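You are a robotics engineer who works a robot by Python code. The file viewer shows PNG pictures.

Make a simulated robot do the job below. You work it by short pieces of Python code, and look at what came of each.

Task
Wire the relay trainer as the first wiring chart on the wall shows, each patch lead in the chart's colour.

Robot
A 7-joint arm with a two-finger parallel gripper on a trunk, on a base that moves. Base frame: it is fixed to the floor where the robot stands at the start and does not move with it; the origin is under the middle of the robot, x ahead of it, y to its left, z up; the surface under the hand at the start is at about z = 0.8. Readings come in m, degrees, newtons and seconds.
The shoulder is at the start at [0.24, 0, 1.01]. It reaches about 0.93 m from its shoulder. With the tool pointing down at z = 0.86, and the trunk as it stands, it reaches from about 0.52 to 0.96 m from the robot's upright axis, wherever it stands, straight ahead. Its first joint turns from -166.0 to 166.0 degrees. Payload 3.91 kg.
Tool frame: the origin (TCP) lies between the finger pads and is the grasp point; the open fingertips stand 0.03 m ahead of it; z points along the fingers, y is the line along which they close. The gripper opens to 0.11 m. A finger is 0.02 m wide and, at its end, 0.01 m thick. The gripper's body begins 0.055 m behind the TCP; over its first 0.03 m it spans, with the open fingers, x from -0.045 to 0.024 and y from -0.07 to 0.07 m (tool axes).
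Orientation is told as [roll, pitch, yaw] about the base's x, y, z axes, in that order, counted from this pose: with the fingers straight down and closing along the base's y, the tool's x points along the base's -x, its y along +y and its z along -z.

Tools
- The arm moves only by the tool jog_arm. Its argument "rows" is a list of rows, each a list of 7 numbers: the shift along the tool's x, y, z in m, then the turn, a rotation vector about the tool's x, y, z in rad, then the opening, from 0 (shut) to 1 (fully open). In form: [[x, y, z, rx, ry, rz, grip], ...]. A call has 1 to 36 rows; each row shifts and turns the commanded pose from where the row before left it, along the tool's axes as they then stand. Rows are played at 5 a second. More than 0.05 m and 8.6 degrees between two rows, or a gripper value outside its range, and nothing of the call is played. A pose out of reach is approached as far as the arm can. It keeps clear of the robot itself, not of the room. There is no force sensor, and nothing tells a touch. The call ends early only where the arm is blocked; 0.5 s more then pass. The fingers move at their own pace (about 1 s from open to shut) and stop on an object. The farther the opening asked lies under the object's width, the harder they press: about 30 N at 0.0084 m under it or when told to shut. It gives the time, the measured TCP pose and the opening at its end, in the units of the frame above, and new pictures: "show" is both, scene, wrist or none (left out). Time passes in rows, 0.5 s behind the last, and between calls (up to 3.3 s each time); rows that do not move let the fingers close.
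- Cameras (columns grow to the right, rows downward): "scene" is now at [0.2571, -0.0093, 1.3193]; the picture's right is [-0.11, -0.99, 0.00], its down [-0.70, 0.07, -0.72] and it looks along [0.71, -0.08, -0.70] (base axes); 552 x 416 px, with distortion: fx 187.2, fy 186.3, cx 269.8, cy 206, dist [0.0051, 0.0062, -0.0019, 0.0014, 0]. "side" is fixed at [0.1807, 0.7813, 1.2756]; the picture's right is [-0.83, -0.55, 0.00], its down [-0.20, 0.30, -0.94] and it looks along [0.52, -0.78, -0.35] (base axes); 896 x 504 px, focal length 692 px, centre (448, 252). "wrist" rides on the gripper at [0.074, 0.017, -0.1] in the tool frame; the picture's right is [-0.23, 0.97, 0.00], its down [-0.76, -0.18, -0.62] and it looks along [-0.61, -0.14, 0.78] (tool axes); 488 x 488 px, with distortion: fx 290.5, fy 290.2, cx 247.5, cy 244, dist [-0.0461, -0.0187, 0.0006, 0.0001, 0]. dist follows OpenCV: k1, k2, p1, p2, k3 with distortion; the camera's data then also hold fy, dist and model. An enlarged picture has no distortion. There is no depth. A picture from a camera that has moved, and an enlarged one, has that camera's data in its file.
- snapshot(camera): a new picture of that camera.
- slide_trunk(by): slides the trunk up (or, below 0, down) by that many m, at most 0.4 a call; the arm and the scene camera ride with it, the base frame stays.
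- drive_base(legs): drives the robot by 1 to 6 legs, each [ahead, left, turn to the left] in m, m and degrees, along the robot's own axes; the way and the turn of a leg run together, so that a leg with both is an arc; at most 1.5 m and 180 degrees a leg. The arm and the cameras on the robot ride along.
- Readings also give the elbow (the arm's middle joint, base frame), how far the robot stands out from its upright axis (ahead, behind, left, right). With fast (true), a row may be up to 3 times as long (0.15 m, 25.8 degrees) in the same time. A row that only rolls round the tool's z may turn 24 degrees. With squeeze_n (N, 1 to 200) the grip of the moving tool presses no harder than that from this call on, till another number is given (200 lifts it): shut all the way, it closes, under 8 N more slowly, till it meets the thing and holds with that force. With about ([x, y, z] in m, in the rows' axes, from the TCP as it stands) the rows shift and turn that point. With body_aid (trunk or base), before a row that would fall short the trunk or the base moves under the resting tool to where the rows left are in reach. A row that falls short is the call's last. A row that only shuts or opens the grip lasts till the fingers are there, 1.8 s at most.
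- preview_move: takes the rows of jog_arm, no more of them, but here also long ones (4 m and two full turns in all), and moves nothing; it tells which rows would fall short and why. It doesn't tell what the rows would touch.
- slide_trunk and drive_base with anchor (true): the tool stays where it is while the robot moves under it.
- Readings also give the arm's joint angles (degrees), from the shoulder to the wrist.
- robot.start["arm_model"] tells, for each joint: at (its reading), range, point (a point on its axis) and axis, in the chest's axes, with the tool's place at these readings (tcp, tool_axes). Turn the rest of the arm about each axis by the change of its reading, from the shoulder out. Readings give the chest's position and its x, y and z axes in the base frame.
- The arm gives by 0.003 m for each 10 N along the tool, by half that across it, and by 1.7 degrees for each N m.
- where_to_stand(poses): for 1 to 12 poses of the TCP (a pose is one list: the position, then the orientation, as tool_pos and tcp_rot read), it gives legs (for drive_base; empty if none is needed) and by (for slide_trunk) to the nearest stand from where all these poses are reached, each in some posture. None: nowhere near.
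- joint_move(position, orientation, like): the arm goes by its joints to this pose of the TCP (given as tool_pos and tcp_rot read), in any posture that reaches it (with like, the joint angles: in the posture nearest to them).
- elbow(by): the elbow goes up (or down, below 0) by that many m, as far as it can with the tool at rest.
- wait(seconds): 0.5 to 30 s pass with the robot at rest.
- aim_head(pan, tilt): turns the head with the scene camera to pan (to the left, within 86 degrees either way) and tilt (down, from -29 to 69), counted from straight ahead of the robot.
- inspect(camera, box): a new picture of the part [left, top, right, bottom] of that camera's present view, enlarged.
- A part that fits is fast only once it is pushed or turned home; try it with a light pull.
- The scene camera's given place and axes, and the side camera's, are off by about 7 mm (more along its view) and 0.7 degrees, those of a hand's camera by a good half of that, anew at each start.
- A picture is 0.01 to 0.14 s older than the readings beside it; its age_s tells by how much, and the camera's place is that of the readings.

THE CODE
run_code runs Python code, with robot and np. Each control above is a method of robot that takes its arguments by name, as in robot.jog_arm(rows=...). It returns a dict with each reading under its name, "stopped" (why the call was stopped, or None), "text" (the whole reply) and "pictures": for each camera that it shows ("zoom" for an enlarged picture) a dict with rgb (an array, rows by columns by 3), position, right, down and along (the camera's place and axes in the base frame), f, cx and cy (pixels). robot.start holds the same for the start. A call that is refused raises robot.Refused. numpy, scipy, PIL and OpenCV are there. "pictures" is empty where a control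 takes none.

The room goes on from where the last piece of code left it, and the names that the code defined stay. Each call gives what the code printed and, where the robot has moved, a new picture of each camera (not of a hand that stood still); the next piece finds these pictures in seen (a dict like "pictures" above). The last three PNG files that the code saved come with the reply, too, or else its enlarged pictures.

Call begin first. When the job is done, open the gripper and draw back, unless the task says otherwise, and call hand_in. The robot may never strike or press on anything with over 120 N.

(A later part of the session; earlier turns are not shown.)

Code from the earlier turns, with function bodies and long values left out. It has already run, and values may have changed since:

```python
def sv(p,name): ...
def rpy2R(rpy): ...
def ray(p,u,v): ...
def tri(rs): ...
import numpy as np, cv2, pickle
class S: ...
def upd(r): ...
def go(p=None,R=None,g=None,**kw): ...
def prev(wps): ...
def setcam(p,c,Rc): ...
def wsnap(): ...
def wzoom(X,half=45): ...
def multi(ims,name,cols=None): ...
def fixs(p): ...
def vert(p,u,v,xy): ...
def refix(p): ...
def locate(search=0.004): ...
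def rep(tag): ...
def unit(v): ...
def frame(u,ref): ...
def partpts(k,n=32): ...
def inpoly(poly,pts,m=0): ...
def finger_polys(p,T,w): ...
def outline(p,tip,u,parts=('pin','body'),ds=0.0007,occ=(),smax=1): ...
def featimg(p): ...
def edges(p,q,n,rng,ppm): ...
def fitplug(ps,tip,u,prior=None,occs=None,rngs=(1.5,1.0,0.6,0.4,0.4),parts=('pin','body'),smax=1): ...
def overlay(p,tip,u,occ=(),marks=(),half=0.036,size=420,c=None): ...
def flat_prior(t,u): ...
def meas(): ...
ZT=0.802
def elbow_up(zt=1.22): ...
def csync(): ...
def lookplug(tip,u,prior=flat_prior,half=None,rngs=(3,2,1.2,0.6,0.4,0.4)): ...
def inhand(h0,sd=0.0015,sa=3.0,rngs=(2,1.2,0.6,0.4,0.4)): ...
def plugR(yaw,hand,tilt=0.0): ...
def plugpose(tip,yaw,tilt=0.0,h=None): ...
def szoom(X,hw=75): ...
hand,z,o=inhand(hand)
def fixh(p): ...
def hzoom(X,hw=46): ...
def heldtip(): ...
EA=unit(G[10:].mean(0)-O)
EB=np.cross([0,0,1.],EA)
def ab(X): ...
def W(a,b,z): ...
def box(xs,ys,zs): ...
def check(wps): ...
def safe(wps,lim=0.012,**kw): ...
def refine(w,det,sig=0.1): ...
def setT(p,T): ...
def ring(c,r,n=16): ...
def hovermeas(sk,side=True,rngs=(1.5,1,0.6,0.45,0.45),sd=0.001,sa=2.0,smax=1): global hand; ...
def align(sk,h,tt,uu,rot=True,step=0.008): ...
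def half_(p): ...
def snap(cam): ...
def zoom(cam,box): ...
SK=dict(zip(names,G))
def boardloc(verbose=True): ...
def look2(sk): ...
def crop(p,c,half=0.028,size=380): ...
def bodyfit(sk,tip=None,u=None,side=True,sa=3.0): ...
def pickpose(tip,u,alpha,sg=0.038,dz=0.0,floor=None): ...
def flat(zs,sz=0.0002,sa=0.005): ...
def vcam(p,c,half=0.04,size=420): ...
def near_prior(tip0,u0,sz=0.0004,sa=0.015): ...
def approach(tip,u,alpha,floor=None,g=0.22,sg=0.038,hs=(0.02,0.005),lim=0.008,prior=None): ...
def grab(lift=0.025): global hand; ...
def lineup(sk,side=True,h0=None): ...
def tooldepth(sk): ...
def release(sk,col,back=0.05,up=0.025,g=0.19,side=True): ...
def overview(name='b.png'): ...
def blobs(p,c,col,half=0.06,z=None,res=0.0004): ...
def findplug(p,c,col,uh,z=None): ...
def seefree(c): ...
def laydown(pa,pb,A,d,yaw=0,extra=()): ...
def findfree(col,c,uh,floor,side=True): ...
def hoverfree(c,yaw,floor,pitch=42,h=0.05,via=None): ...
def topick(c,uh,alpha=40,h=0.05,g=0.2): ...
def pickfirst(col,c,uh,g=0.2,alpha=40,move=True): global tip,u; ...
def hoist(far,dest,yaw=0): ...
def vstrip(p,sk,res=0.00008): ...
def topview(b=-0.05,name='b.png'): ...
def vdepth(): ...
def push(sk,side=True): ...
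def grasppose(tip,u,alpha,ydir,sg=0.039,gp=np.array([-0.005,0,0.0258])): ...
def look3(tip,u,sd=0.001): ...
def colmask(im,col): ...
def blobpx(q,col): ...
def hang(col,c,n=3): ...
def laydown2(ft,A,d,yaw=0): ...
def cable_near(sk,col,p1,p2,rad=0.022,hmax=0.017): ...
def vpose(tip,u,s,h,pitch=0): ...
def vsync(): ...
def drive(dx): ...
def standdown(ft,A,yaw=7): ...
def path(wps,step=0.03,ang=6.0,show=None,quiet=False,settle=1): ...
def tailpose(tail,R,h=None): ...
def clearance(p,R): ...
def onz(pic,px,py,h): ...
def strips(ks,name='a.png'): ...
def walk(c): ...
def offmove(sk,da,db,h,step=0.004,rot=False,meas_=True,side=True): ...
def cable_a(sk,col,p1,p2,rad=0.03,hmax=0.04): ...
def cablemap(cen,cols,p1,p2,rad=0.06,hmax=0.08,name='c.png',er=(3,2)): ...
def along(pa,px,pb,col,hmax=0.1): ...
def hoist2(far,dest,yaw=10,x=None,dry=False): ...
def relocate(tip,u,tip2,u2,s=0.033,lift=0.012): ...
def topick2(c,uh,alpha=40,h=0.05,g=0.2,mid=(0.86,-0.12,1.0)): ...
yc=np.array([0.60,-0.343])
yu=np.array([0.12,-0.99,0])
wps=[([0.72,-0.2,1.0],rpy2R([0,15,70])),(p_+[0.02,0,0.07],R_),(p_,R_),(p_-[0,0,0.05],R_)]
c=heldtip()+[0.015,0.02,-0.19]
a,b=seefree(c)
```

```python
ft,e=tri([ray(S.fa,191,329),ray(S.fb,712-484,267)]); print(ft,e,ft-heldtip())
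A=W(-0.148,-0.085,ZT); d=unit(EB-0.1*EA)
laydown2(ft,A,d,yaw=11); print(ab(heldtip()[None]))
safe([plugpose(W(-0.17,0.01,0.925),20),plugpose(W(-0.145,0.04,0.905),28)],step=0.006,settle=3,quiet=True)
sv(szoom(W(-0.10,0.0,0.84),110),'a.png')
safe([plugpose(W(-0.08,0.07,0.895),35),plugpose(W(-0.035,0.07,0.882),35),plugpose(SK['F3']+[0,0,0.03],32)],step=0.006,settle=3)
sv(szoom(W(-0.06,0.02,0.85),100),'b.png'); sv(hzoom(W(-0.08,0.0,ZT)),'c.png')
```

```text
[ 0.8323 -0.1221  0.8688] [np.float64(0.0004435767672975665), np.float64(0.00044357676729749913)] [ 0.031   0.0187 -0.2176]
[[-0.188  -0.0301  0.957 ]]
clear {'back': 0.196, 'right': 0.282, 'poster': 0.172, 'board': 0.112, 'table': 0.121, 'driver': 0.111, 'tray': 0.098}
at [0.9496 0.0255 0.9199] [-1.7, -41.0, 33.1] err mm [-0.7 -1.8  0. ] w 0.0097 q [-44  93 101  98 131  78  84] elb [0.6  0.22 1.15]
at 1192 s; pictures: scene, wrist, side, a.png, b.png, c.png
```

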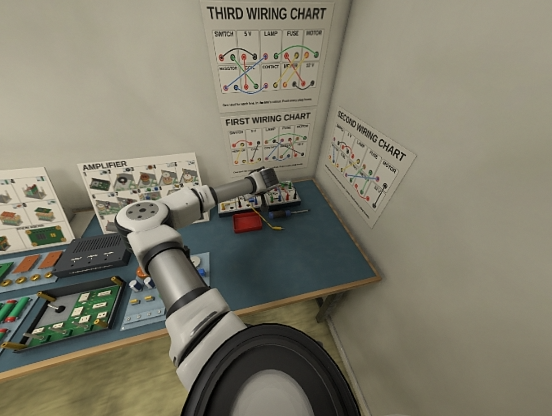

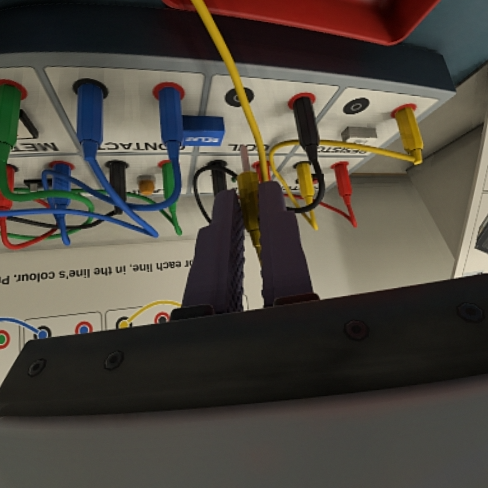

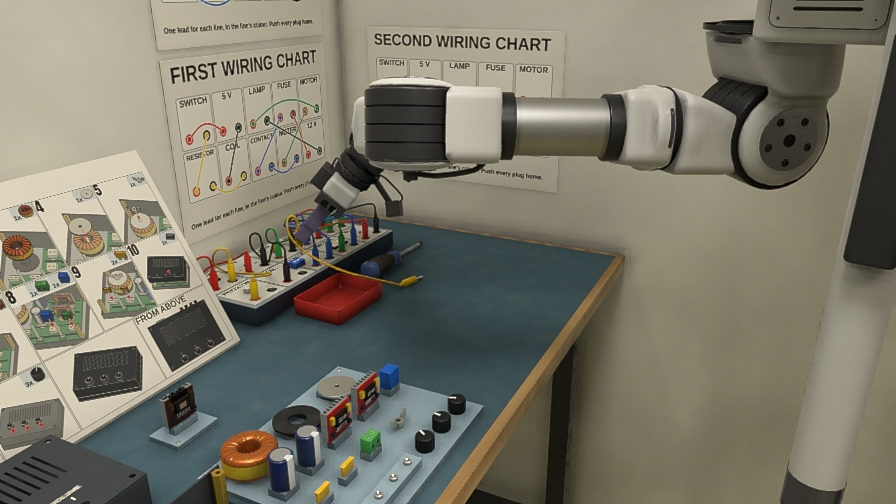

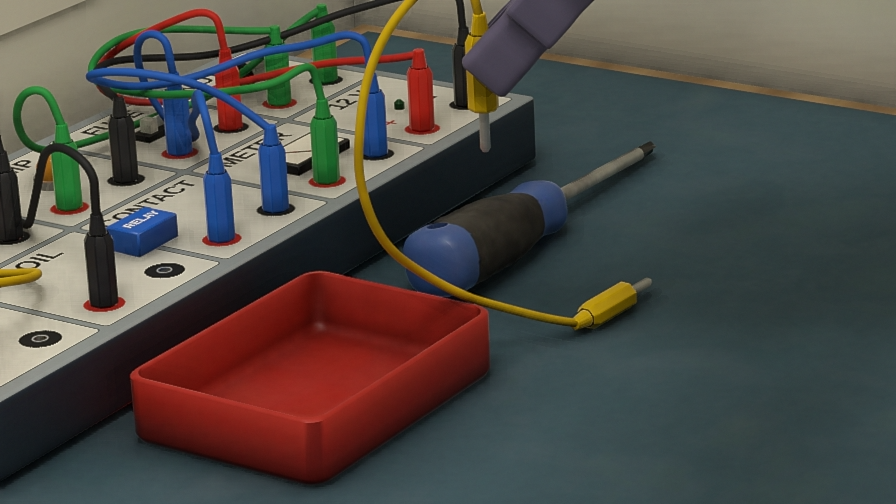

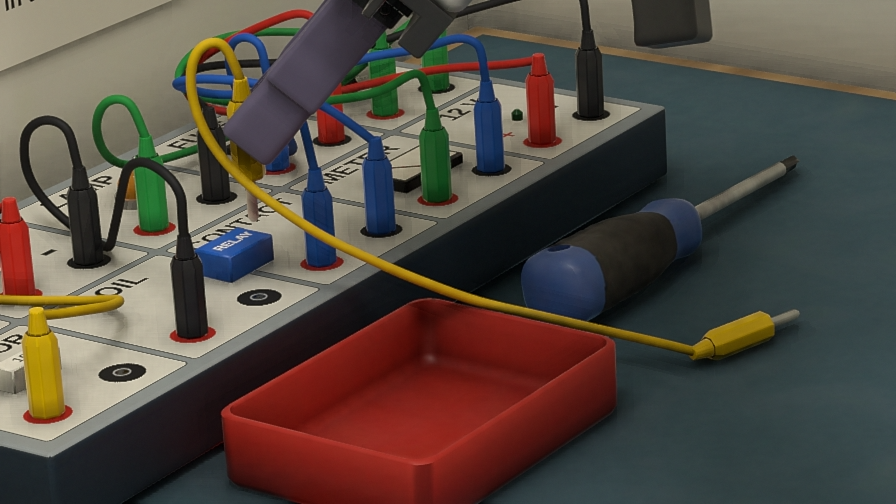

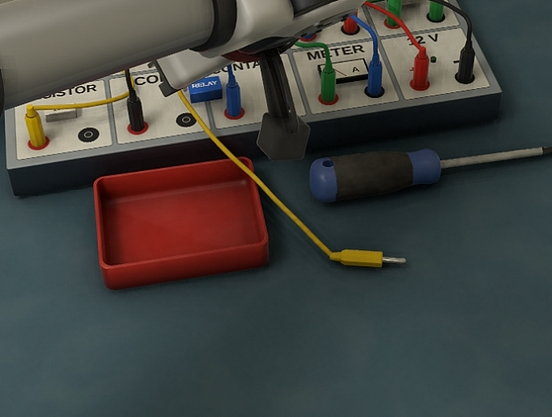

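```python
F3=SK['F3']
wps=[plugpose(F3-0.025*EA+0.01*EB+[0,0,0.03],45),plugpose(F3-0.045*EA+0.04*EB+[0,0,0.022],60),plugpose(F3-0.045*EA+0.04*EB+[0,0,0.008],60),plugpose(F3-0.026*EA+0.01*EB+[0,0,0.010],52),plugpose(F3+[0,0,0.013],46)]
print({k:round(float(v),3) for k,v in check(wps).items()},prev(wps))
csync(); safe(wps,step=0.005,ang=4,settle=3)
p1=szoom(F3+[0,0,0.03],60); p2=wzoom(F3+[0,0,0.02],130); sv(p1,'a.png'); sv(p2,'b.png'); sv(hzoom(F3+[-0.06,-0.02,0]),'c.png')
```

```text
{'back': 0.177, 'right': 0.253, 'poster': 0.175, 'board': 0.09, 'table': 0.099, 'driver': 0.082, 'tray': 0.082} every row is in reach
clear {'back': 0.177, 'right': 0.253, 'poster': 0.176, 'board': 0.09, 'table': 0.099, 'driver': 0.082, 'tray': 0.082}
at [0.9548 0.0248 0.9031] [-1.8, -41.5, 47.4] err mm [1.4 1.3 0.2] w 0.0097 q [-37  92 102  92 130  86  73] elb [0.62 0.19 1.13]
at 1198 s; pictures: scene, wrist, side, a.png, b.png, c.png
```

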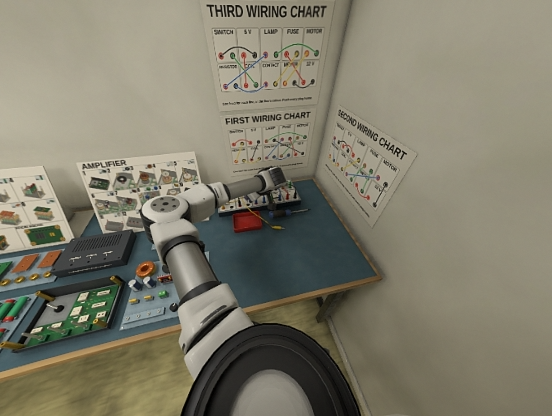

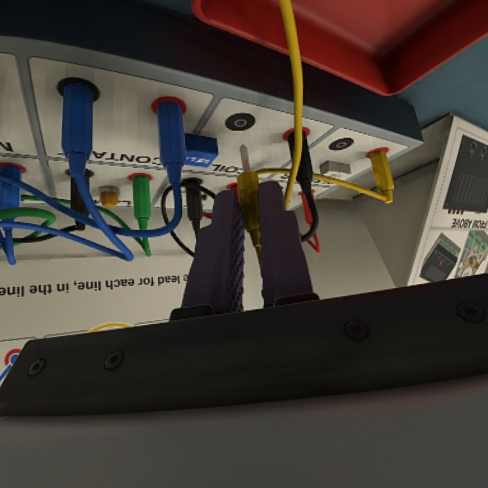

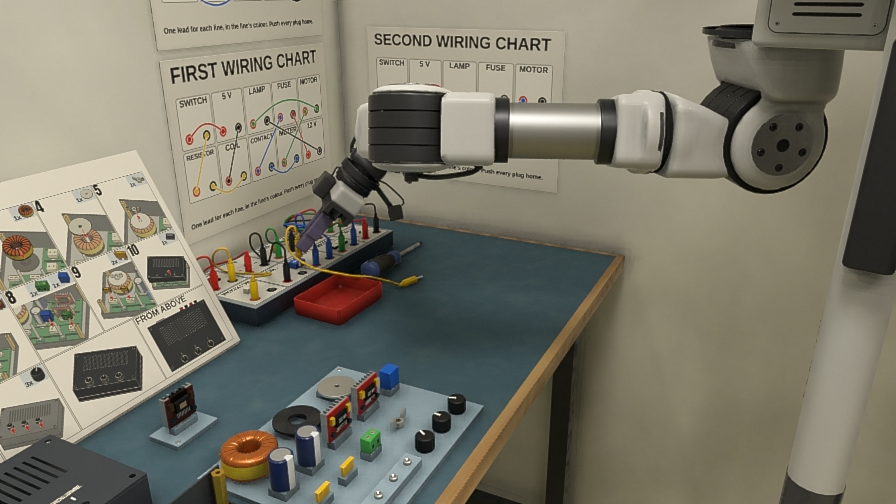

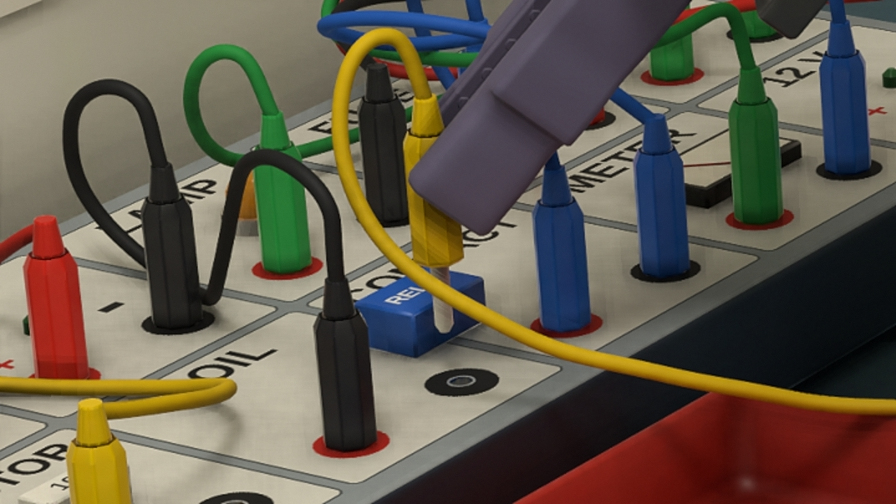

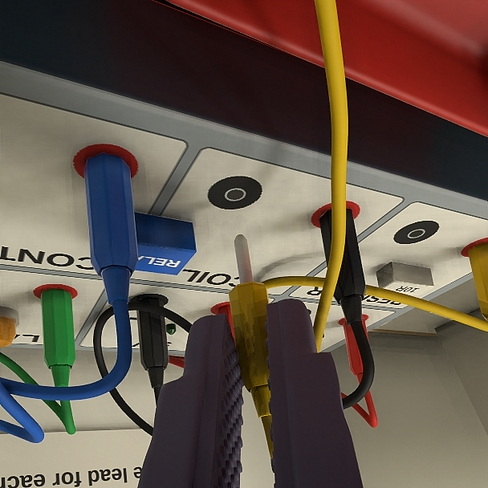

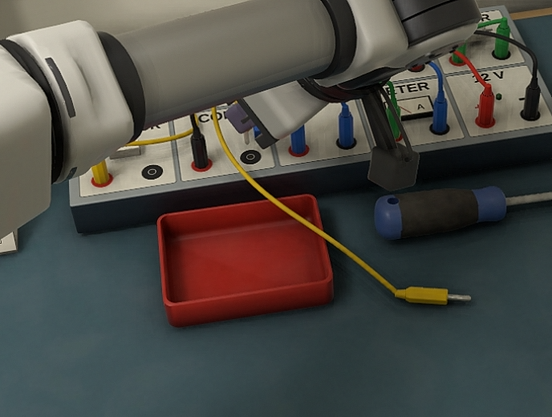

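```python
safe([plugpose(F3+[0,0,0.013],37)],step=0.004,ang=3,settle=2,quiet=True)
lineup('F3'); sv(wzoom(F3+[0,0,0.02],130),'b.png')
```

```text
sockets ['F1', 'F3'] corr mm [-0.1  0.1 -0.4] maxres 0.2
  tip-socket mm [ 1.38  1.33 12.17] tilt deg [-0.1 -0.7] inl [(79, 85), (71, 93)] hand tip [20.5  0.8 55.8] alpha 42.0
  sockets ['F1', 'F3'] corr mm [-0.4 -0.2  0. ] maxres 0.2
  tip-socket mm [ 0.05 -0.22  8.03] tilt deg [0.  0.1] inl [(79, 83), (66, 92)] hand tip [20.4  0.9 55.7] alpha 41.7
  sockets ['F1', 'F3'] corr mm [ 0.3 -0.8  0.2] maxres 0.2
  tip-socket mm [ 0.11 -0.23  3.37] tilt deg [0.2 0.2] inl [(74, 83), (76, 91)] hand tip [20.4  0.8 55.8] alpha 41.6
at 1201 s; pictures: scene, wrist, side, a.png, b.png
```

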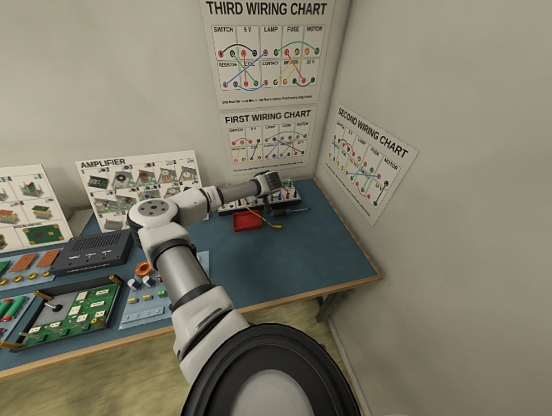

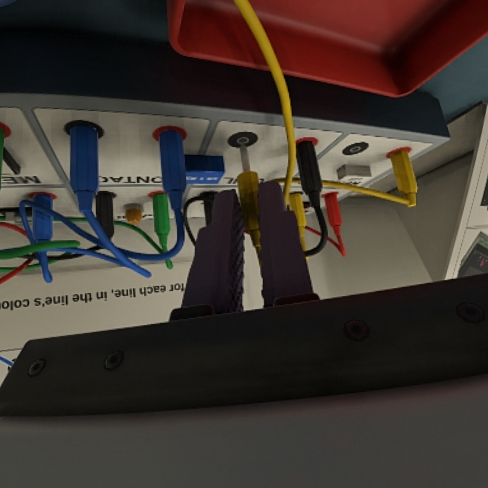

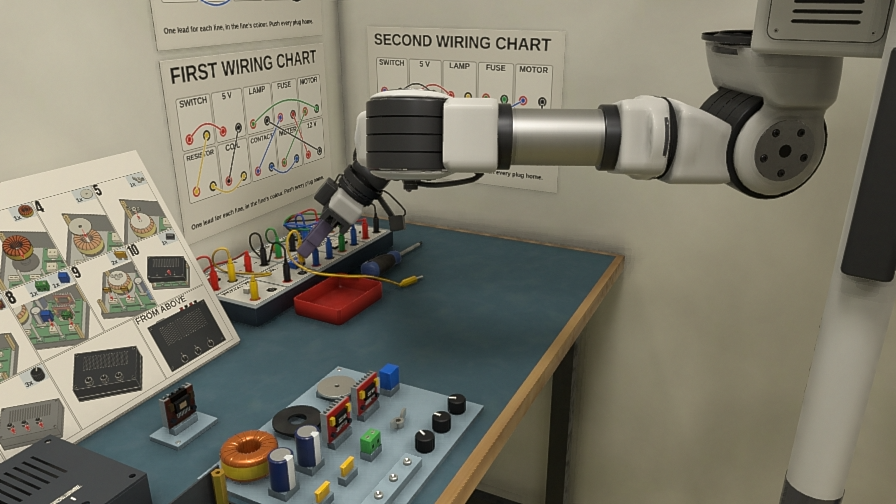

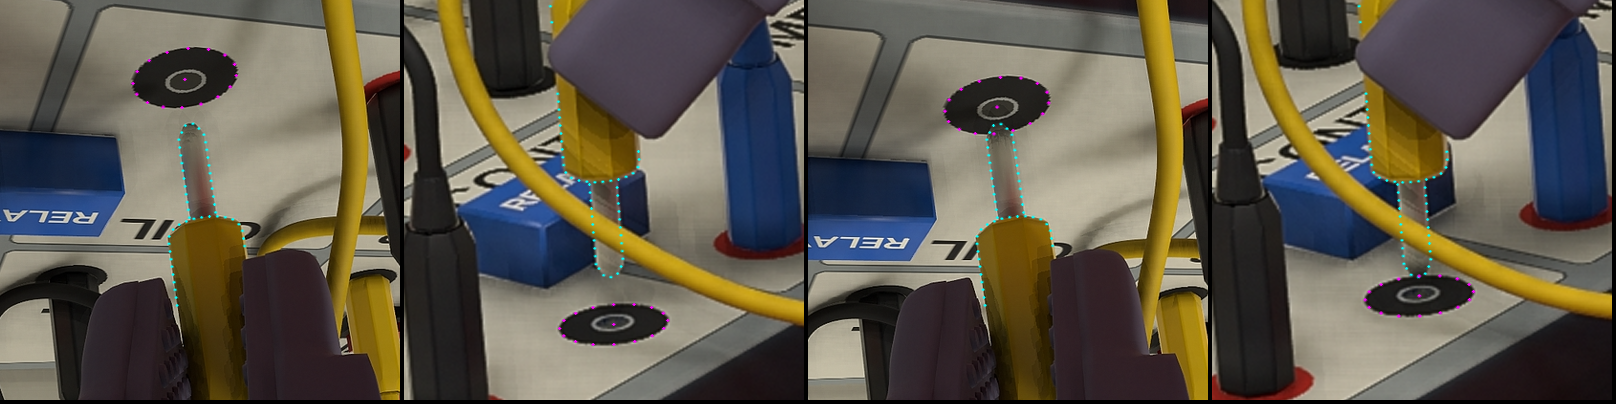

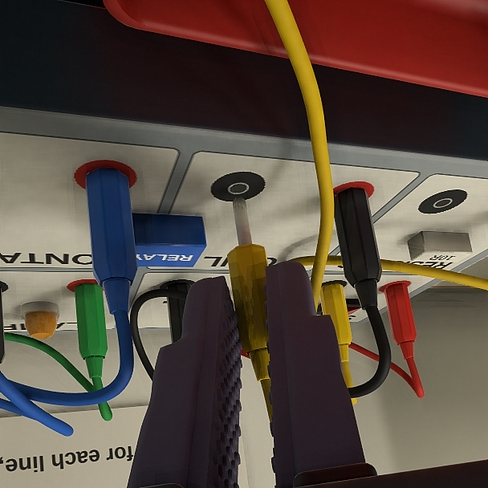

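```python
push('F3'); release('F3','yellow',g=0.17); sv(szoom(W(-0.06,0.02,0.85),100),'b.png'); strips(['B0','F2','F3','F4','F5'],'c.png')
```

```text
depths [4.5, 11.4, 17.0, 17.0] last cmd 25 under light pull 17.2
at [0.9234 0.0069 0.9363] [-1.2, -41.9, 37.5] err mm [0.8 1.8 0.5] w 0.0188 q [-42  97 101 103 128  85  76] elb [0.6  0.21 1.16]
  depth mm 16.69 tilt [-0.5 -0.1] [(95, 105), (87, 103)] tool says [-26.3 -18.6  46.2] cmd [-26.9 -19.6  45.3]
at 1211 s; pictures: scene, wrist, side, a.png, b.png, c.png
```

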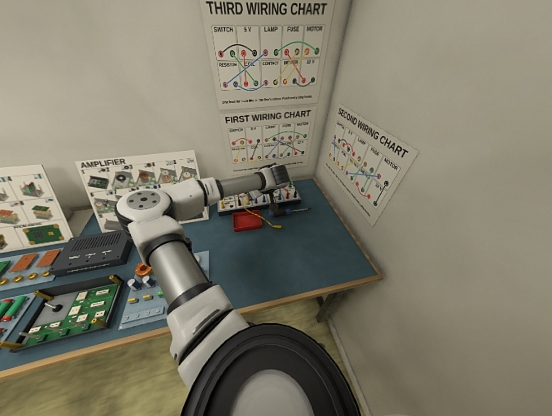

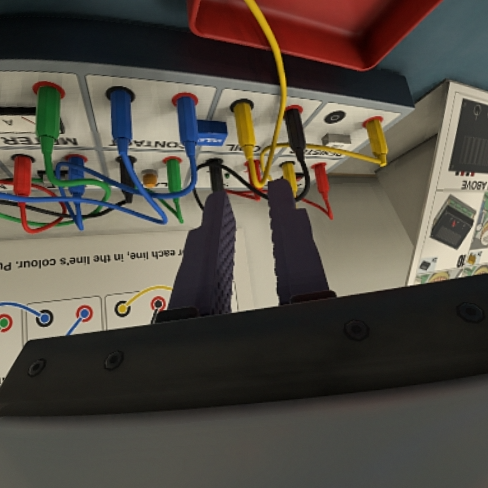

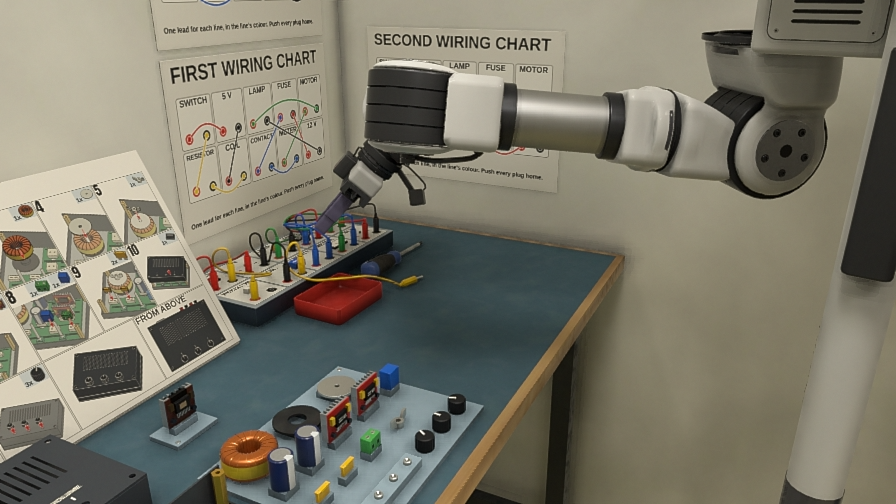

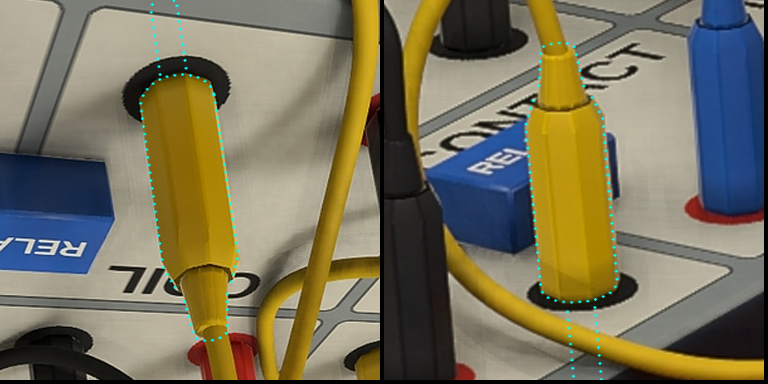

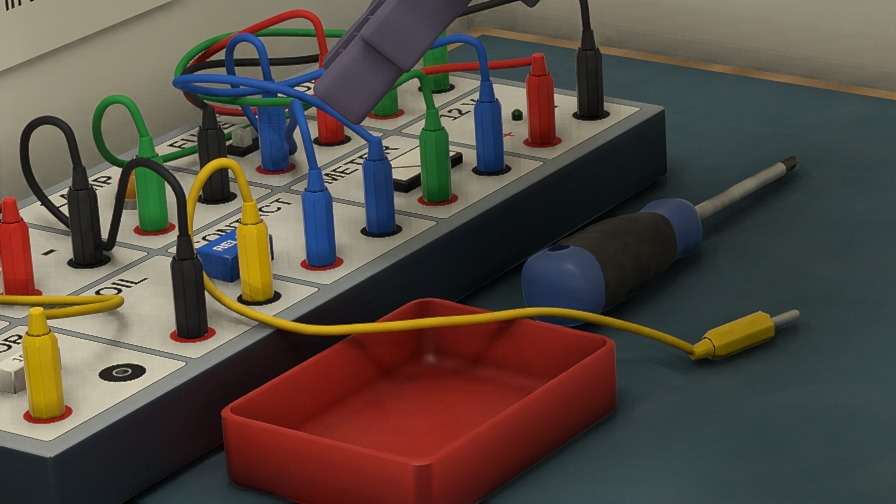

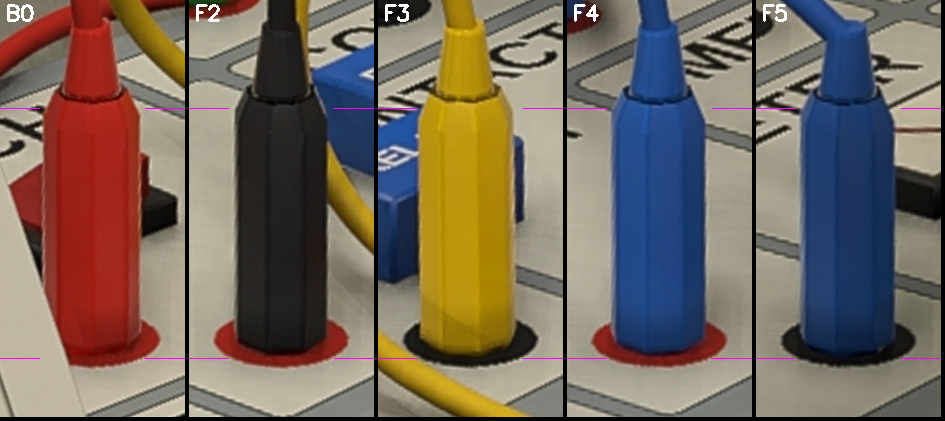

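```python
z=szoom(W(-0.06,0.02,0.85),100); t_=onz(z,800,316,0.8075); e_=onz(z,694,352,0.8075); gu=unit(t_-e_); gc=t_-gu*0.032; print(gc,gu,ab(np.array([t_,e_])))
print('tray corners',ab(np.array([onz(z,*q,0.826) for q in [(615,340),(420,298),(222,410),(420,464)]])))
yw=np.degrees(np.arctan2(-gu[1],-gu[0]))
hoverfree(gc,yw,ZT,pitch=42,via=[(S.p+[-0.04,-0.01,0.035],None,0.25),([0.86,-0.05,0.97],rpy2R([0,5,60]),0.25)])
tip,u=findfree('yellow',gc,gu,ZT); tip[2]=0.8075; u=unit(u*[1,1,0])
for al in (40,44,48,52): print(al,{k:round(float(v),3) for k,v in clearance(*pickpose(tip,u,al)).items()})
```

```text
[ 0.8376 -0.0798  0.8075] [-0.2506 -0.9681  0.    ] [[-0.1548 -0.0738  0.8075]
 [-0.1358 -0.0257  0.8075]]
tray corners [[-0.1265  0.0141  0.826 ]
 [-0.04    0.0129  0.826 ]
 [-0.0373  0.1265  0.826 ]
 [-0.1234  0.1314  0.826 ]]
clear {'back': 0.216, 'right': 0.251, 'poster': 0.155, 'board': 0.075, 'table': 0.09, 'driver': 0.077, 'tray': 0.066}
at [ 0.842  -0.0698  0.8783] [0.2, 41.7, 75.4] err mm [ 1.3 -2.3 -2.7] w 0.0327 q [-50  76  93  85  63  73  77] elb [0.57 0.25 1.07]
elbow [0.599 0.222 1.197]
blob [ 0.8405 -0.0841  0.809 ] [-0.1818 -0.9833 -0.    ] 352 off [ 3. -4.]
  hyp 0 [ 0.8348 -0.1163  0.8065] [-0.184  -0.9829 -0.0035] [(151, 153)] [(151, 153), (90, 128)]
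  hyp 10.5 [ 0.8351 -0.1153  0.8054] [-0.1687 -0.9738 -0.1522] [(139, 152)] [(142, 152), (22, 122)]
40 {'back': 0.214, 'right': 0.331, 'poster': 0.106, 'board': 0.025, 'table': 0.027, 'driver': 0.043, 'tray': 0.003}
44 {'back': 0.218, 'right': 0.326, 'poster': 0.12, 'board': 0.028, 'table': 0.033, 'driver': 0.042, 'tray': 0.009}
48 {'back': 0.221, 'right': 0.317, 'poster': 0.135, 'board': 0.032, 'table': 0.039, 'driver': 0.041, 'tray': 0.015}
52 {'back': 0.225, 'right': 0.305, 'poster': 0.149, 'board': 0.036, 'table': 0.044, 'driver': 0.04, 'tray': 0.02}
at 1219 s; pictures: scene, wrist, side, a.png
```

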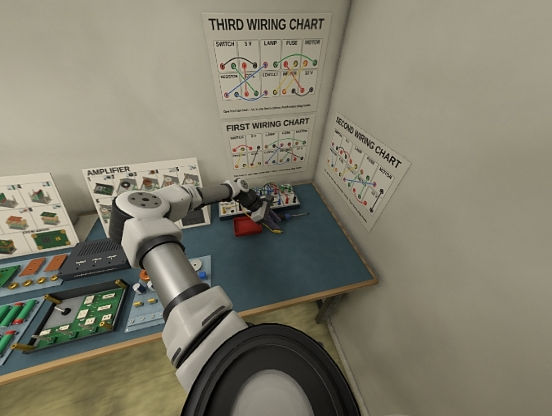

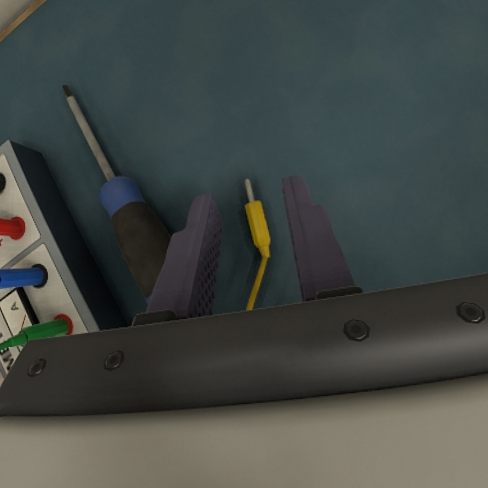

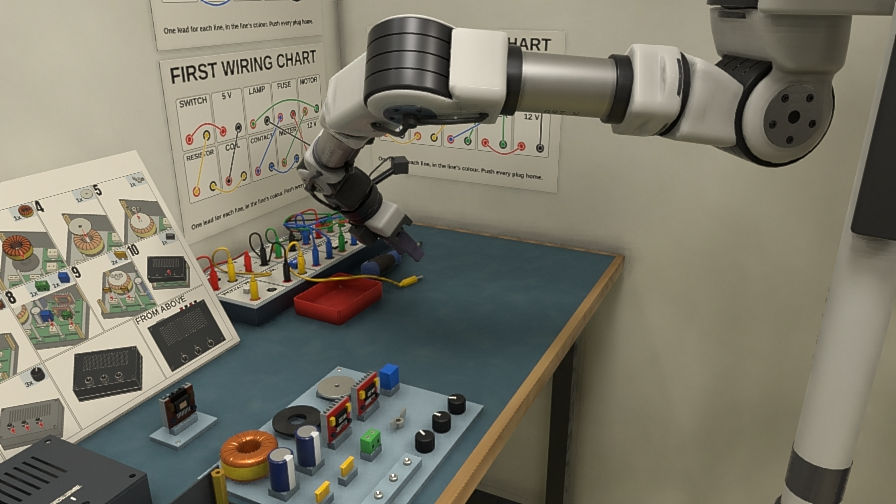

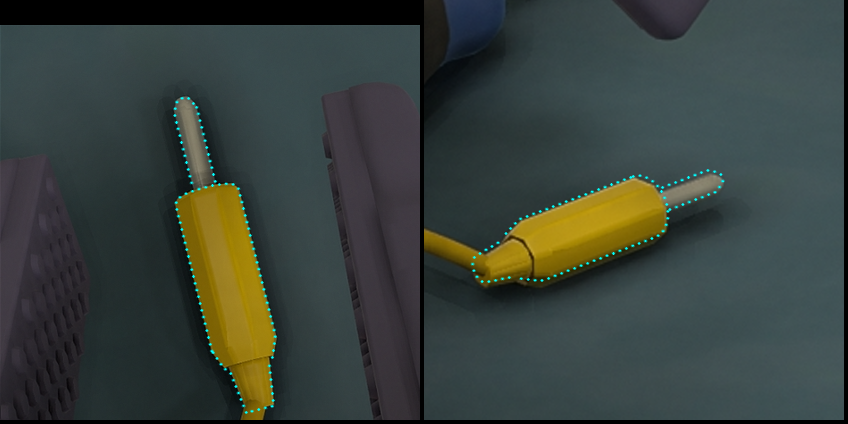

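```python
tip,u=approach(tip,u,48,g=0.19,sg=0.0375,hs=(0.022,0.007),prior=flat(ZT),lim=0.008)
multi(S.ov[-2:],'c.png'); sv(szoom(tip-u*0.08,90),'b.png')
```

```text
plug tip [ 0.8349 -0.116   0.8074] u [-0.1848 -0.9828 -0.0006] inl [(149, 152)] moved [ 0.1  0.3 -0.1]
plug tip [ 0.834  -0.1154  0.8074] u [-0.1844 -0.9829 -0.0008] inl [(148, 152)] moved [-0.9  0.5 -0. ]
plug tip [ 0.8343 -0.1164  0.8076] u [-0.1842 -0.9829  0.0018] inl [(150, 153)] moved [ 0.4 -0.9  0.2]
corner [ 0.8412 -0.0781  0.8024] grasp pt in tool [-5.9 -0.3 26.7] elbow [0.5973, 0.2256, 1.165]
at 1224 s; pictures: scene, wrist, side, c.png, b.png
```

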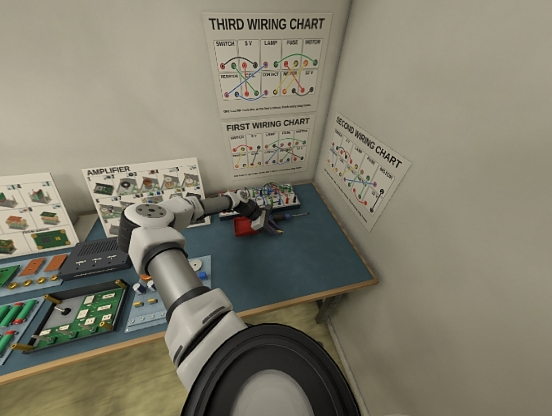

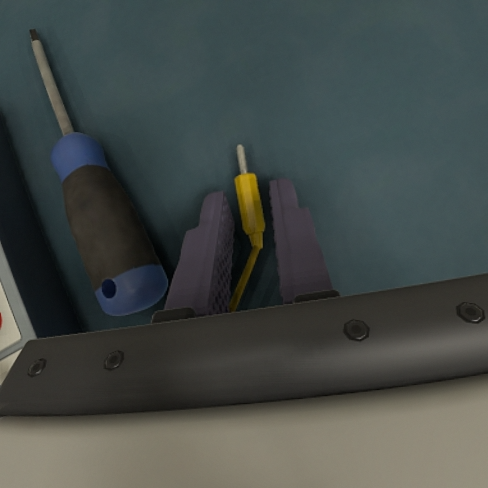

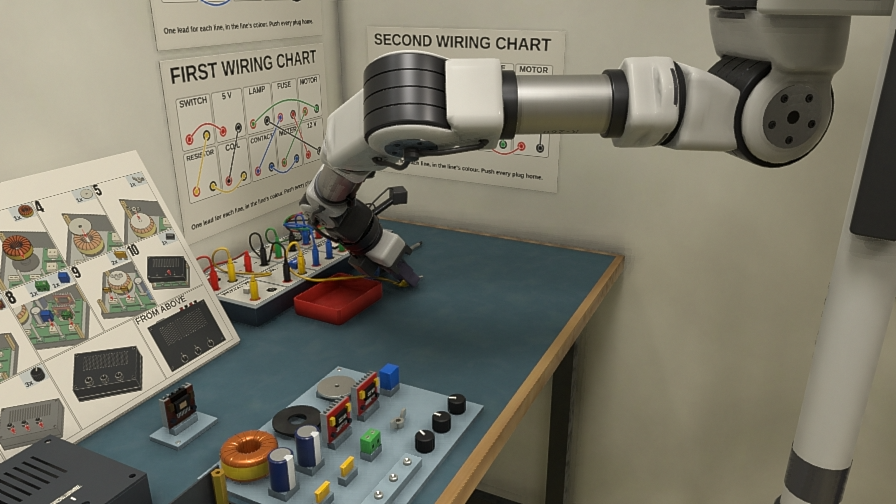

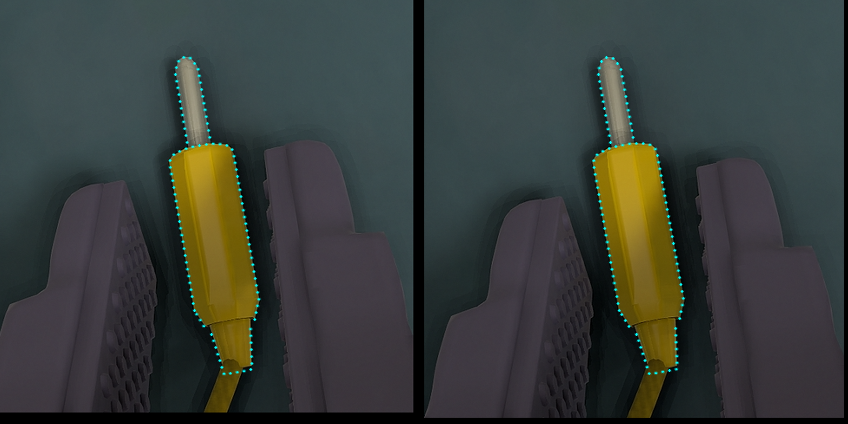

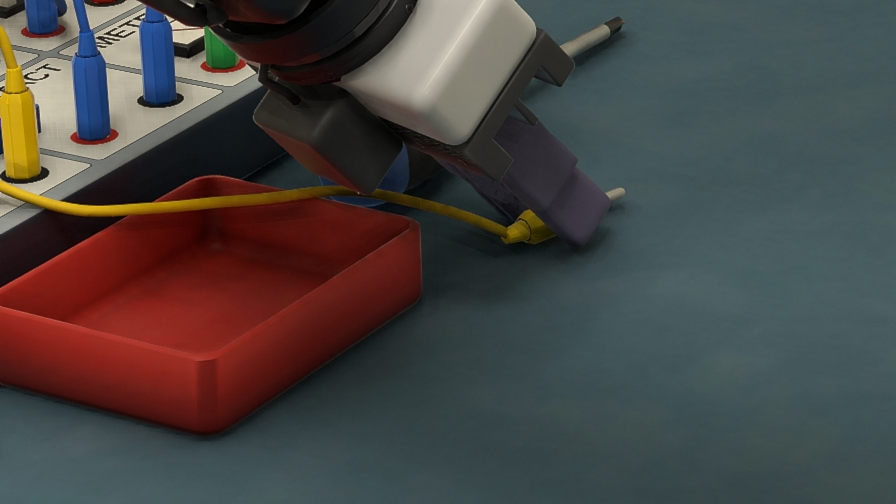

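```python
go(S.p+[0,0,-0.001],step=0.003,settle=1,quiet=True); S.h0=(S.h0[0]-S.R.T@np.array([0,0,-0.001]),S.h0[1])
o=grab(); multi([o],'a.png')
assert 0.009<S.last['grip_width']<0.0112
Rf=plugR(20,hand)
wps=[tailpose(W(-0.125,-0.02,0.90),rpy2R([0,25,78])),tailpose(W(-0.075,0.02,0.99),rpy2R([0,-10,55])),tailpose(W(-0.01,0.05,1.065),rpy2R([0,-40,30])),tailpose(W(0.07,0.08,1.05),Rf),tailpose(W(0.09,0.105,1.005),Rf)]
wps2=[tailpose(W(0.06,0.125,0.98),Rf),tailpose(W(0.0,0.133,0.97),Rf),plugpose(SK['F1']+[0,0,0.03],20)]
print({k:round(float(v),3) for k,v in check(wps+wps2+[plugpose(SK['F1']+[0,0,-0.017],20)]).items()},prev(wps+wps2))
safe(wps,step=0.011,ang=5,settle=3,lim=0.012); sv(szoom(W(0.02,0.08,0.93),130),'b.png')
```

```text
width 0.01
in hand tip [20.0355  0.649  54.6739] u [0.681  0.0066 0.7323] alpha 42.9 grasp pt [-5.8409  0.3964 26.8468] [(81, 86)]
{'back': 0.122, 'right': 0.269, 'poster': 0.095, 'board': 0.058, 'table': 0.07, 'driver': 0.063, 'tray': 0.047} every row is in reach
clear {'back': 0.122, 'right': 0.269, 'poster': 0.105, 'board': 0.058, 'table': 0.071, 'driver': 0.063, 'tray': 0.047}
at [1.0321 0.0871 1.0035] [-0.4, -42.8, 20.0] err mm [ 2.6 -1.6 -0.2] w 0.01 q [-44 102 100  83 117  61 111] elb [0.59 0.22 1.2 ]
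at 1236 s; pictures: scene, wrist, side, a.png, b.png
```

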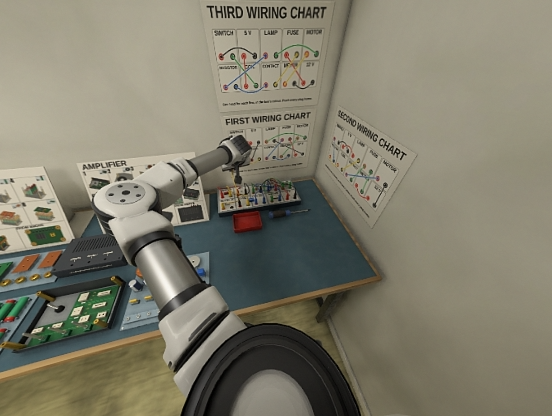

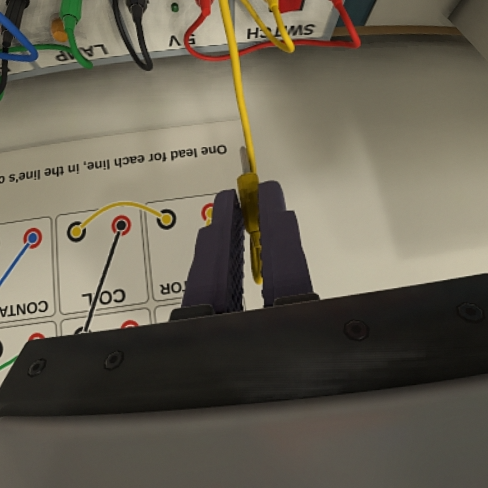

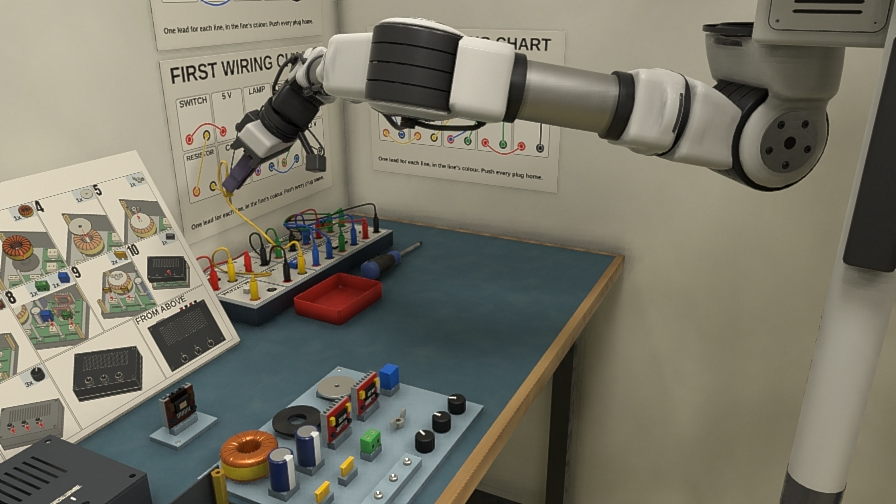

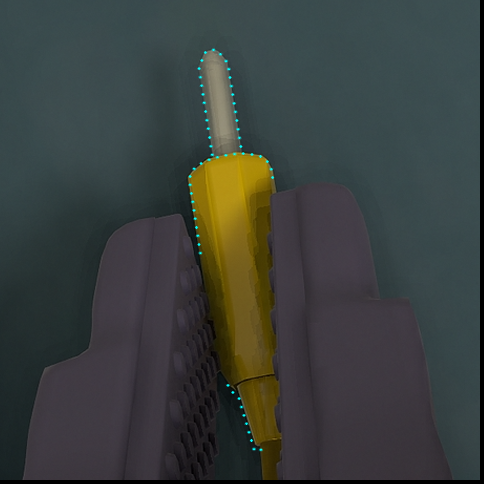

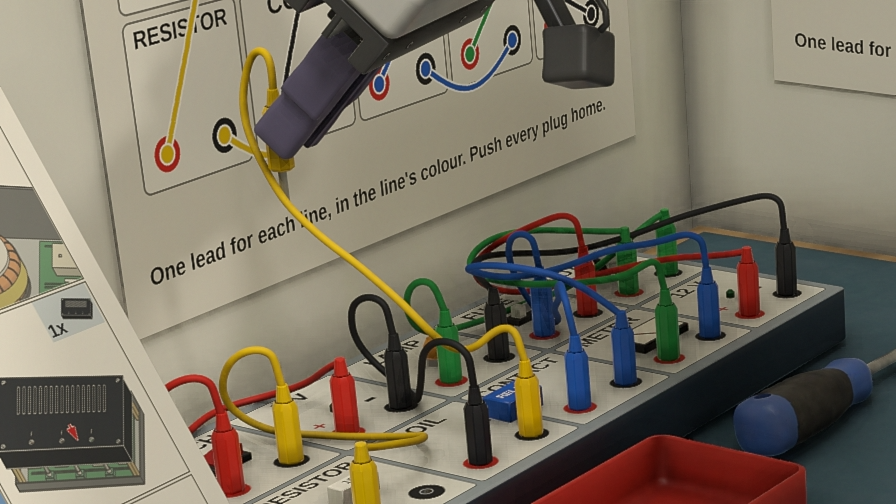

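```python
wps=[tailpose(W(0.05,0.125,1.0),Rf),tailpose(W(0.0,0.14,0.99),Rf),tailpose(W(-0.01,0.135,0.96),Rf)]
safe(wps,step=0.007,settle=3); sv(szoom(W(0.02,0.11,0.9),100),'a.png')
csync(); safe([plugpose(SK['F1']+[0,0,0.03],20)],step=0.006,settle=3,quiet=True)
sv(szoom(W(0.02,0.11,0.88),90),'b.png'); sv(wzoom(SK['F1']+[0,0,0.03],130),'c.png')
```

```text
clear {'back': 0.126, 'right': 0.364, 'poster': 0.106, 'board': 0.154, 'table': 0.157, 'driver': 0.171, 'tray': 0.139}
at [0.9276 0.1059 0.9593] [-0.3, -42.8, 20.1] err mm [ 1.  -0.3  0.6] w 0.01 q [-59 101 102 107 126  63  98] elb [0.53 0.29 1.2 ]
at 1244 s; pictures: scene, wrist, side, a.png, b.png, c.png
```

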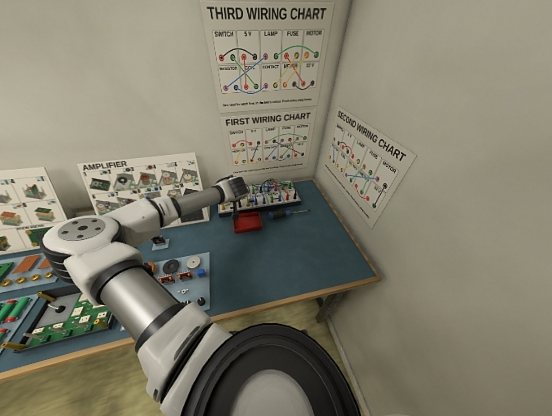

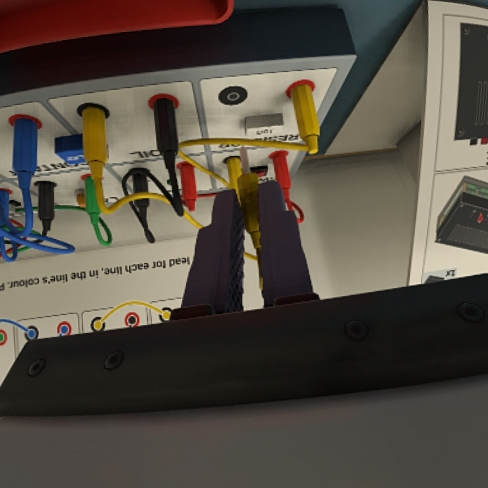

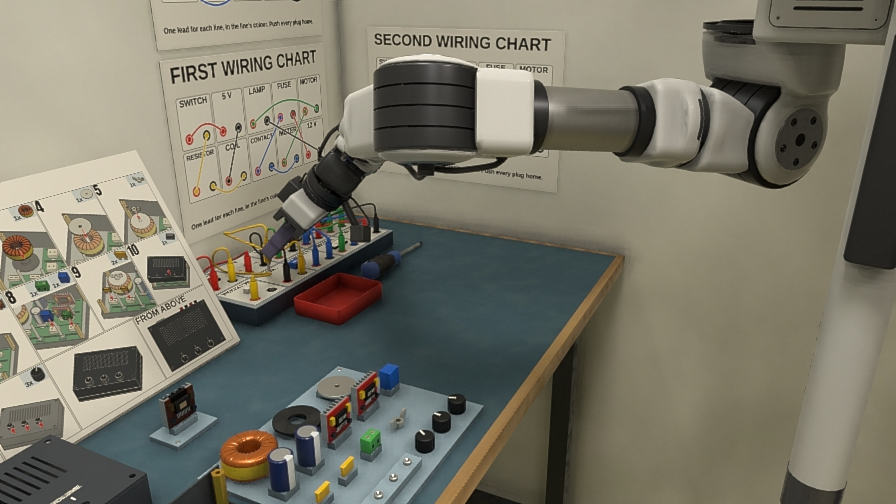

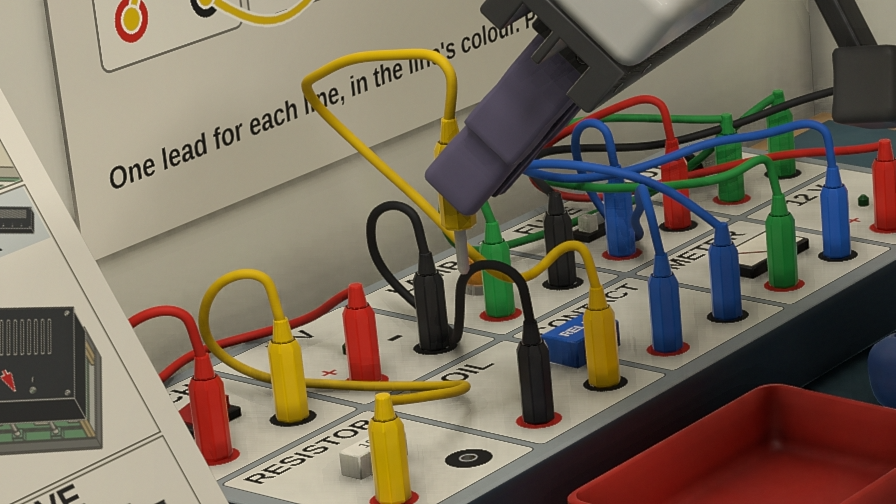

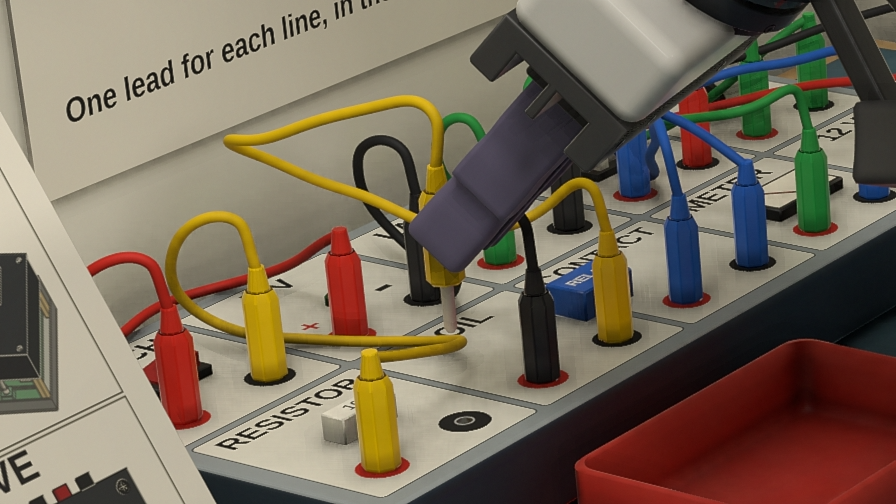

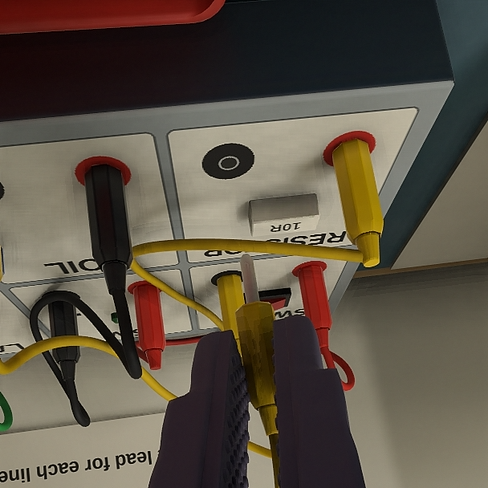

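```python
p1=szoom(SK['F1']+[0,0,0.025],50); p2=wzoom(SK['F1']+[0,0,0.03],130); sv(p1,'a.png')
for px in [(345,256),(320,254),(290,251),(265,248),(240,247),(215,245),(185,245),(160,246),(140,251),(150,273),(180,294)]: print(px,along(p2,px,p1,'yellow'))
print('F1 a=0 b=133', ab(heldtip()[None]))
tt,uu=hovermeas('F1',True,rngs=(2.5,2,1,0.6,0.45,0.45),sd=0.0015,sa=3); multi(S.ov,'b.png')
```

```text
(345, 256) [(2, 164, 33), (-10, 160, 39), (-69, 141, 68)]
(320, 254) [(12, 159, 26), (-2, 155, 33), (-66, 138, 66)]
(290, 251) [(20, 151, 20), (0, 147, 30), (-63, 134, 63)]
(265, 248) [(27, 144, 14), (2, 140, 28), (-60, 131, 60)]
(240, 247) [(35, 136, 8), (6, 133, 24), (-57, 127, 58)]
(215, 245) [(41, 127, 3), (9, 125, 20), (-53, 122, 55)]
(185, 245) [(17, 116, 15), (-49, 117, 52)]
(160, 246) [(24, 107, 10), (-44, 112, 49)]
(140, 251) [(34, 99, 6), (-41, 107, 47)]
(150, 273) [(55, 99, 4), (-41, 109, 53)]
(180, 294) [(78, 109, 4), (-47, 114, 61)]
F1 a=0 b=133 [[-0.0003  0.1333  0.8656]]
  sockets ['F1'] corr mm [0.4 0.7 0.7] maxres 0.1
  tip-socket mm [ 0.92  1.03 30.39] tilt deg [-0.4 -0.3] inl [(71, 86), (63, 86)] hand tip [19.8  0.4 55.7] alpha 43.7
at 1244 s; pictures: a.png, b.png
```

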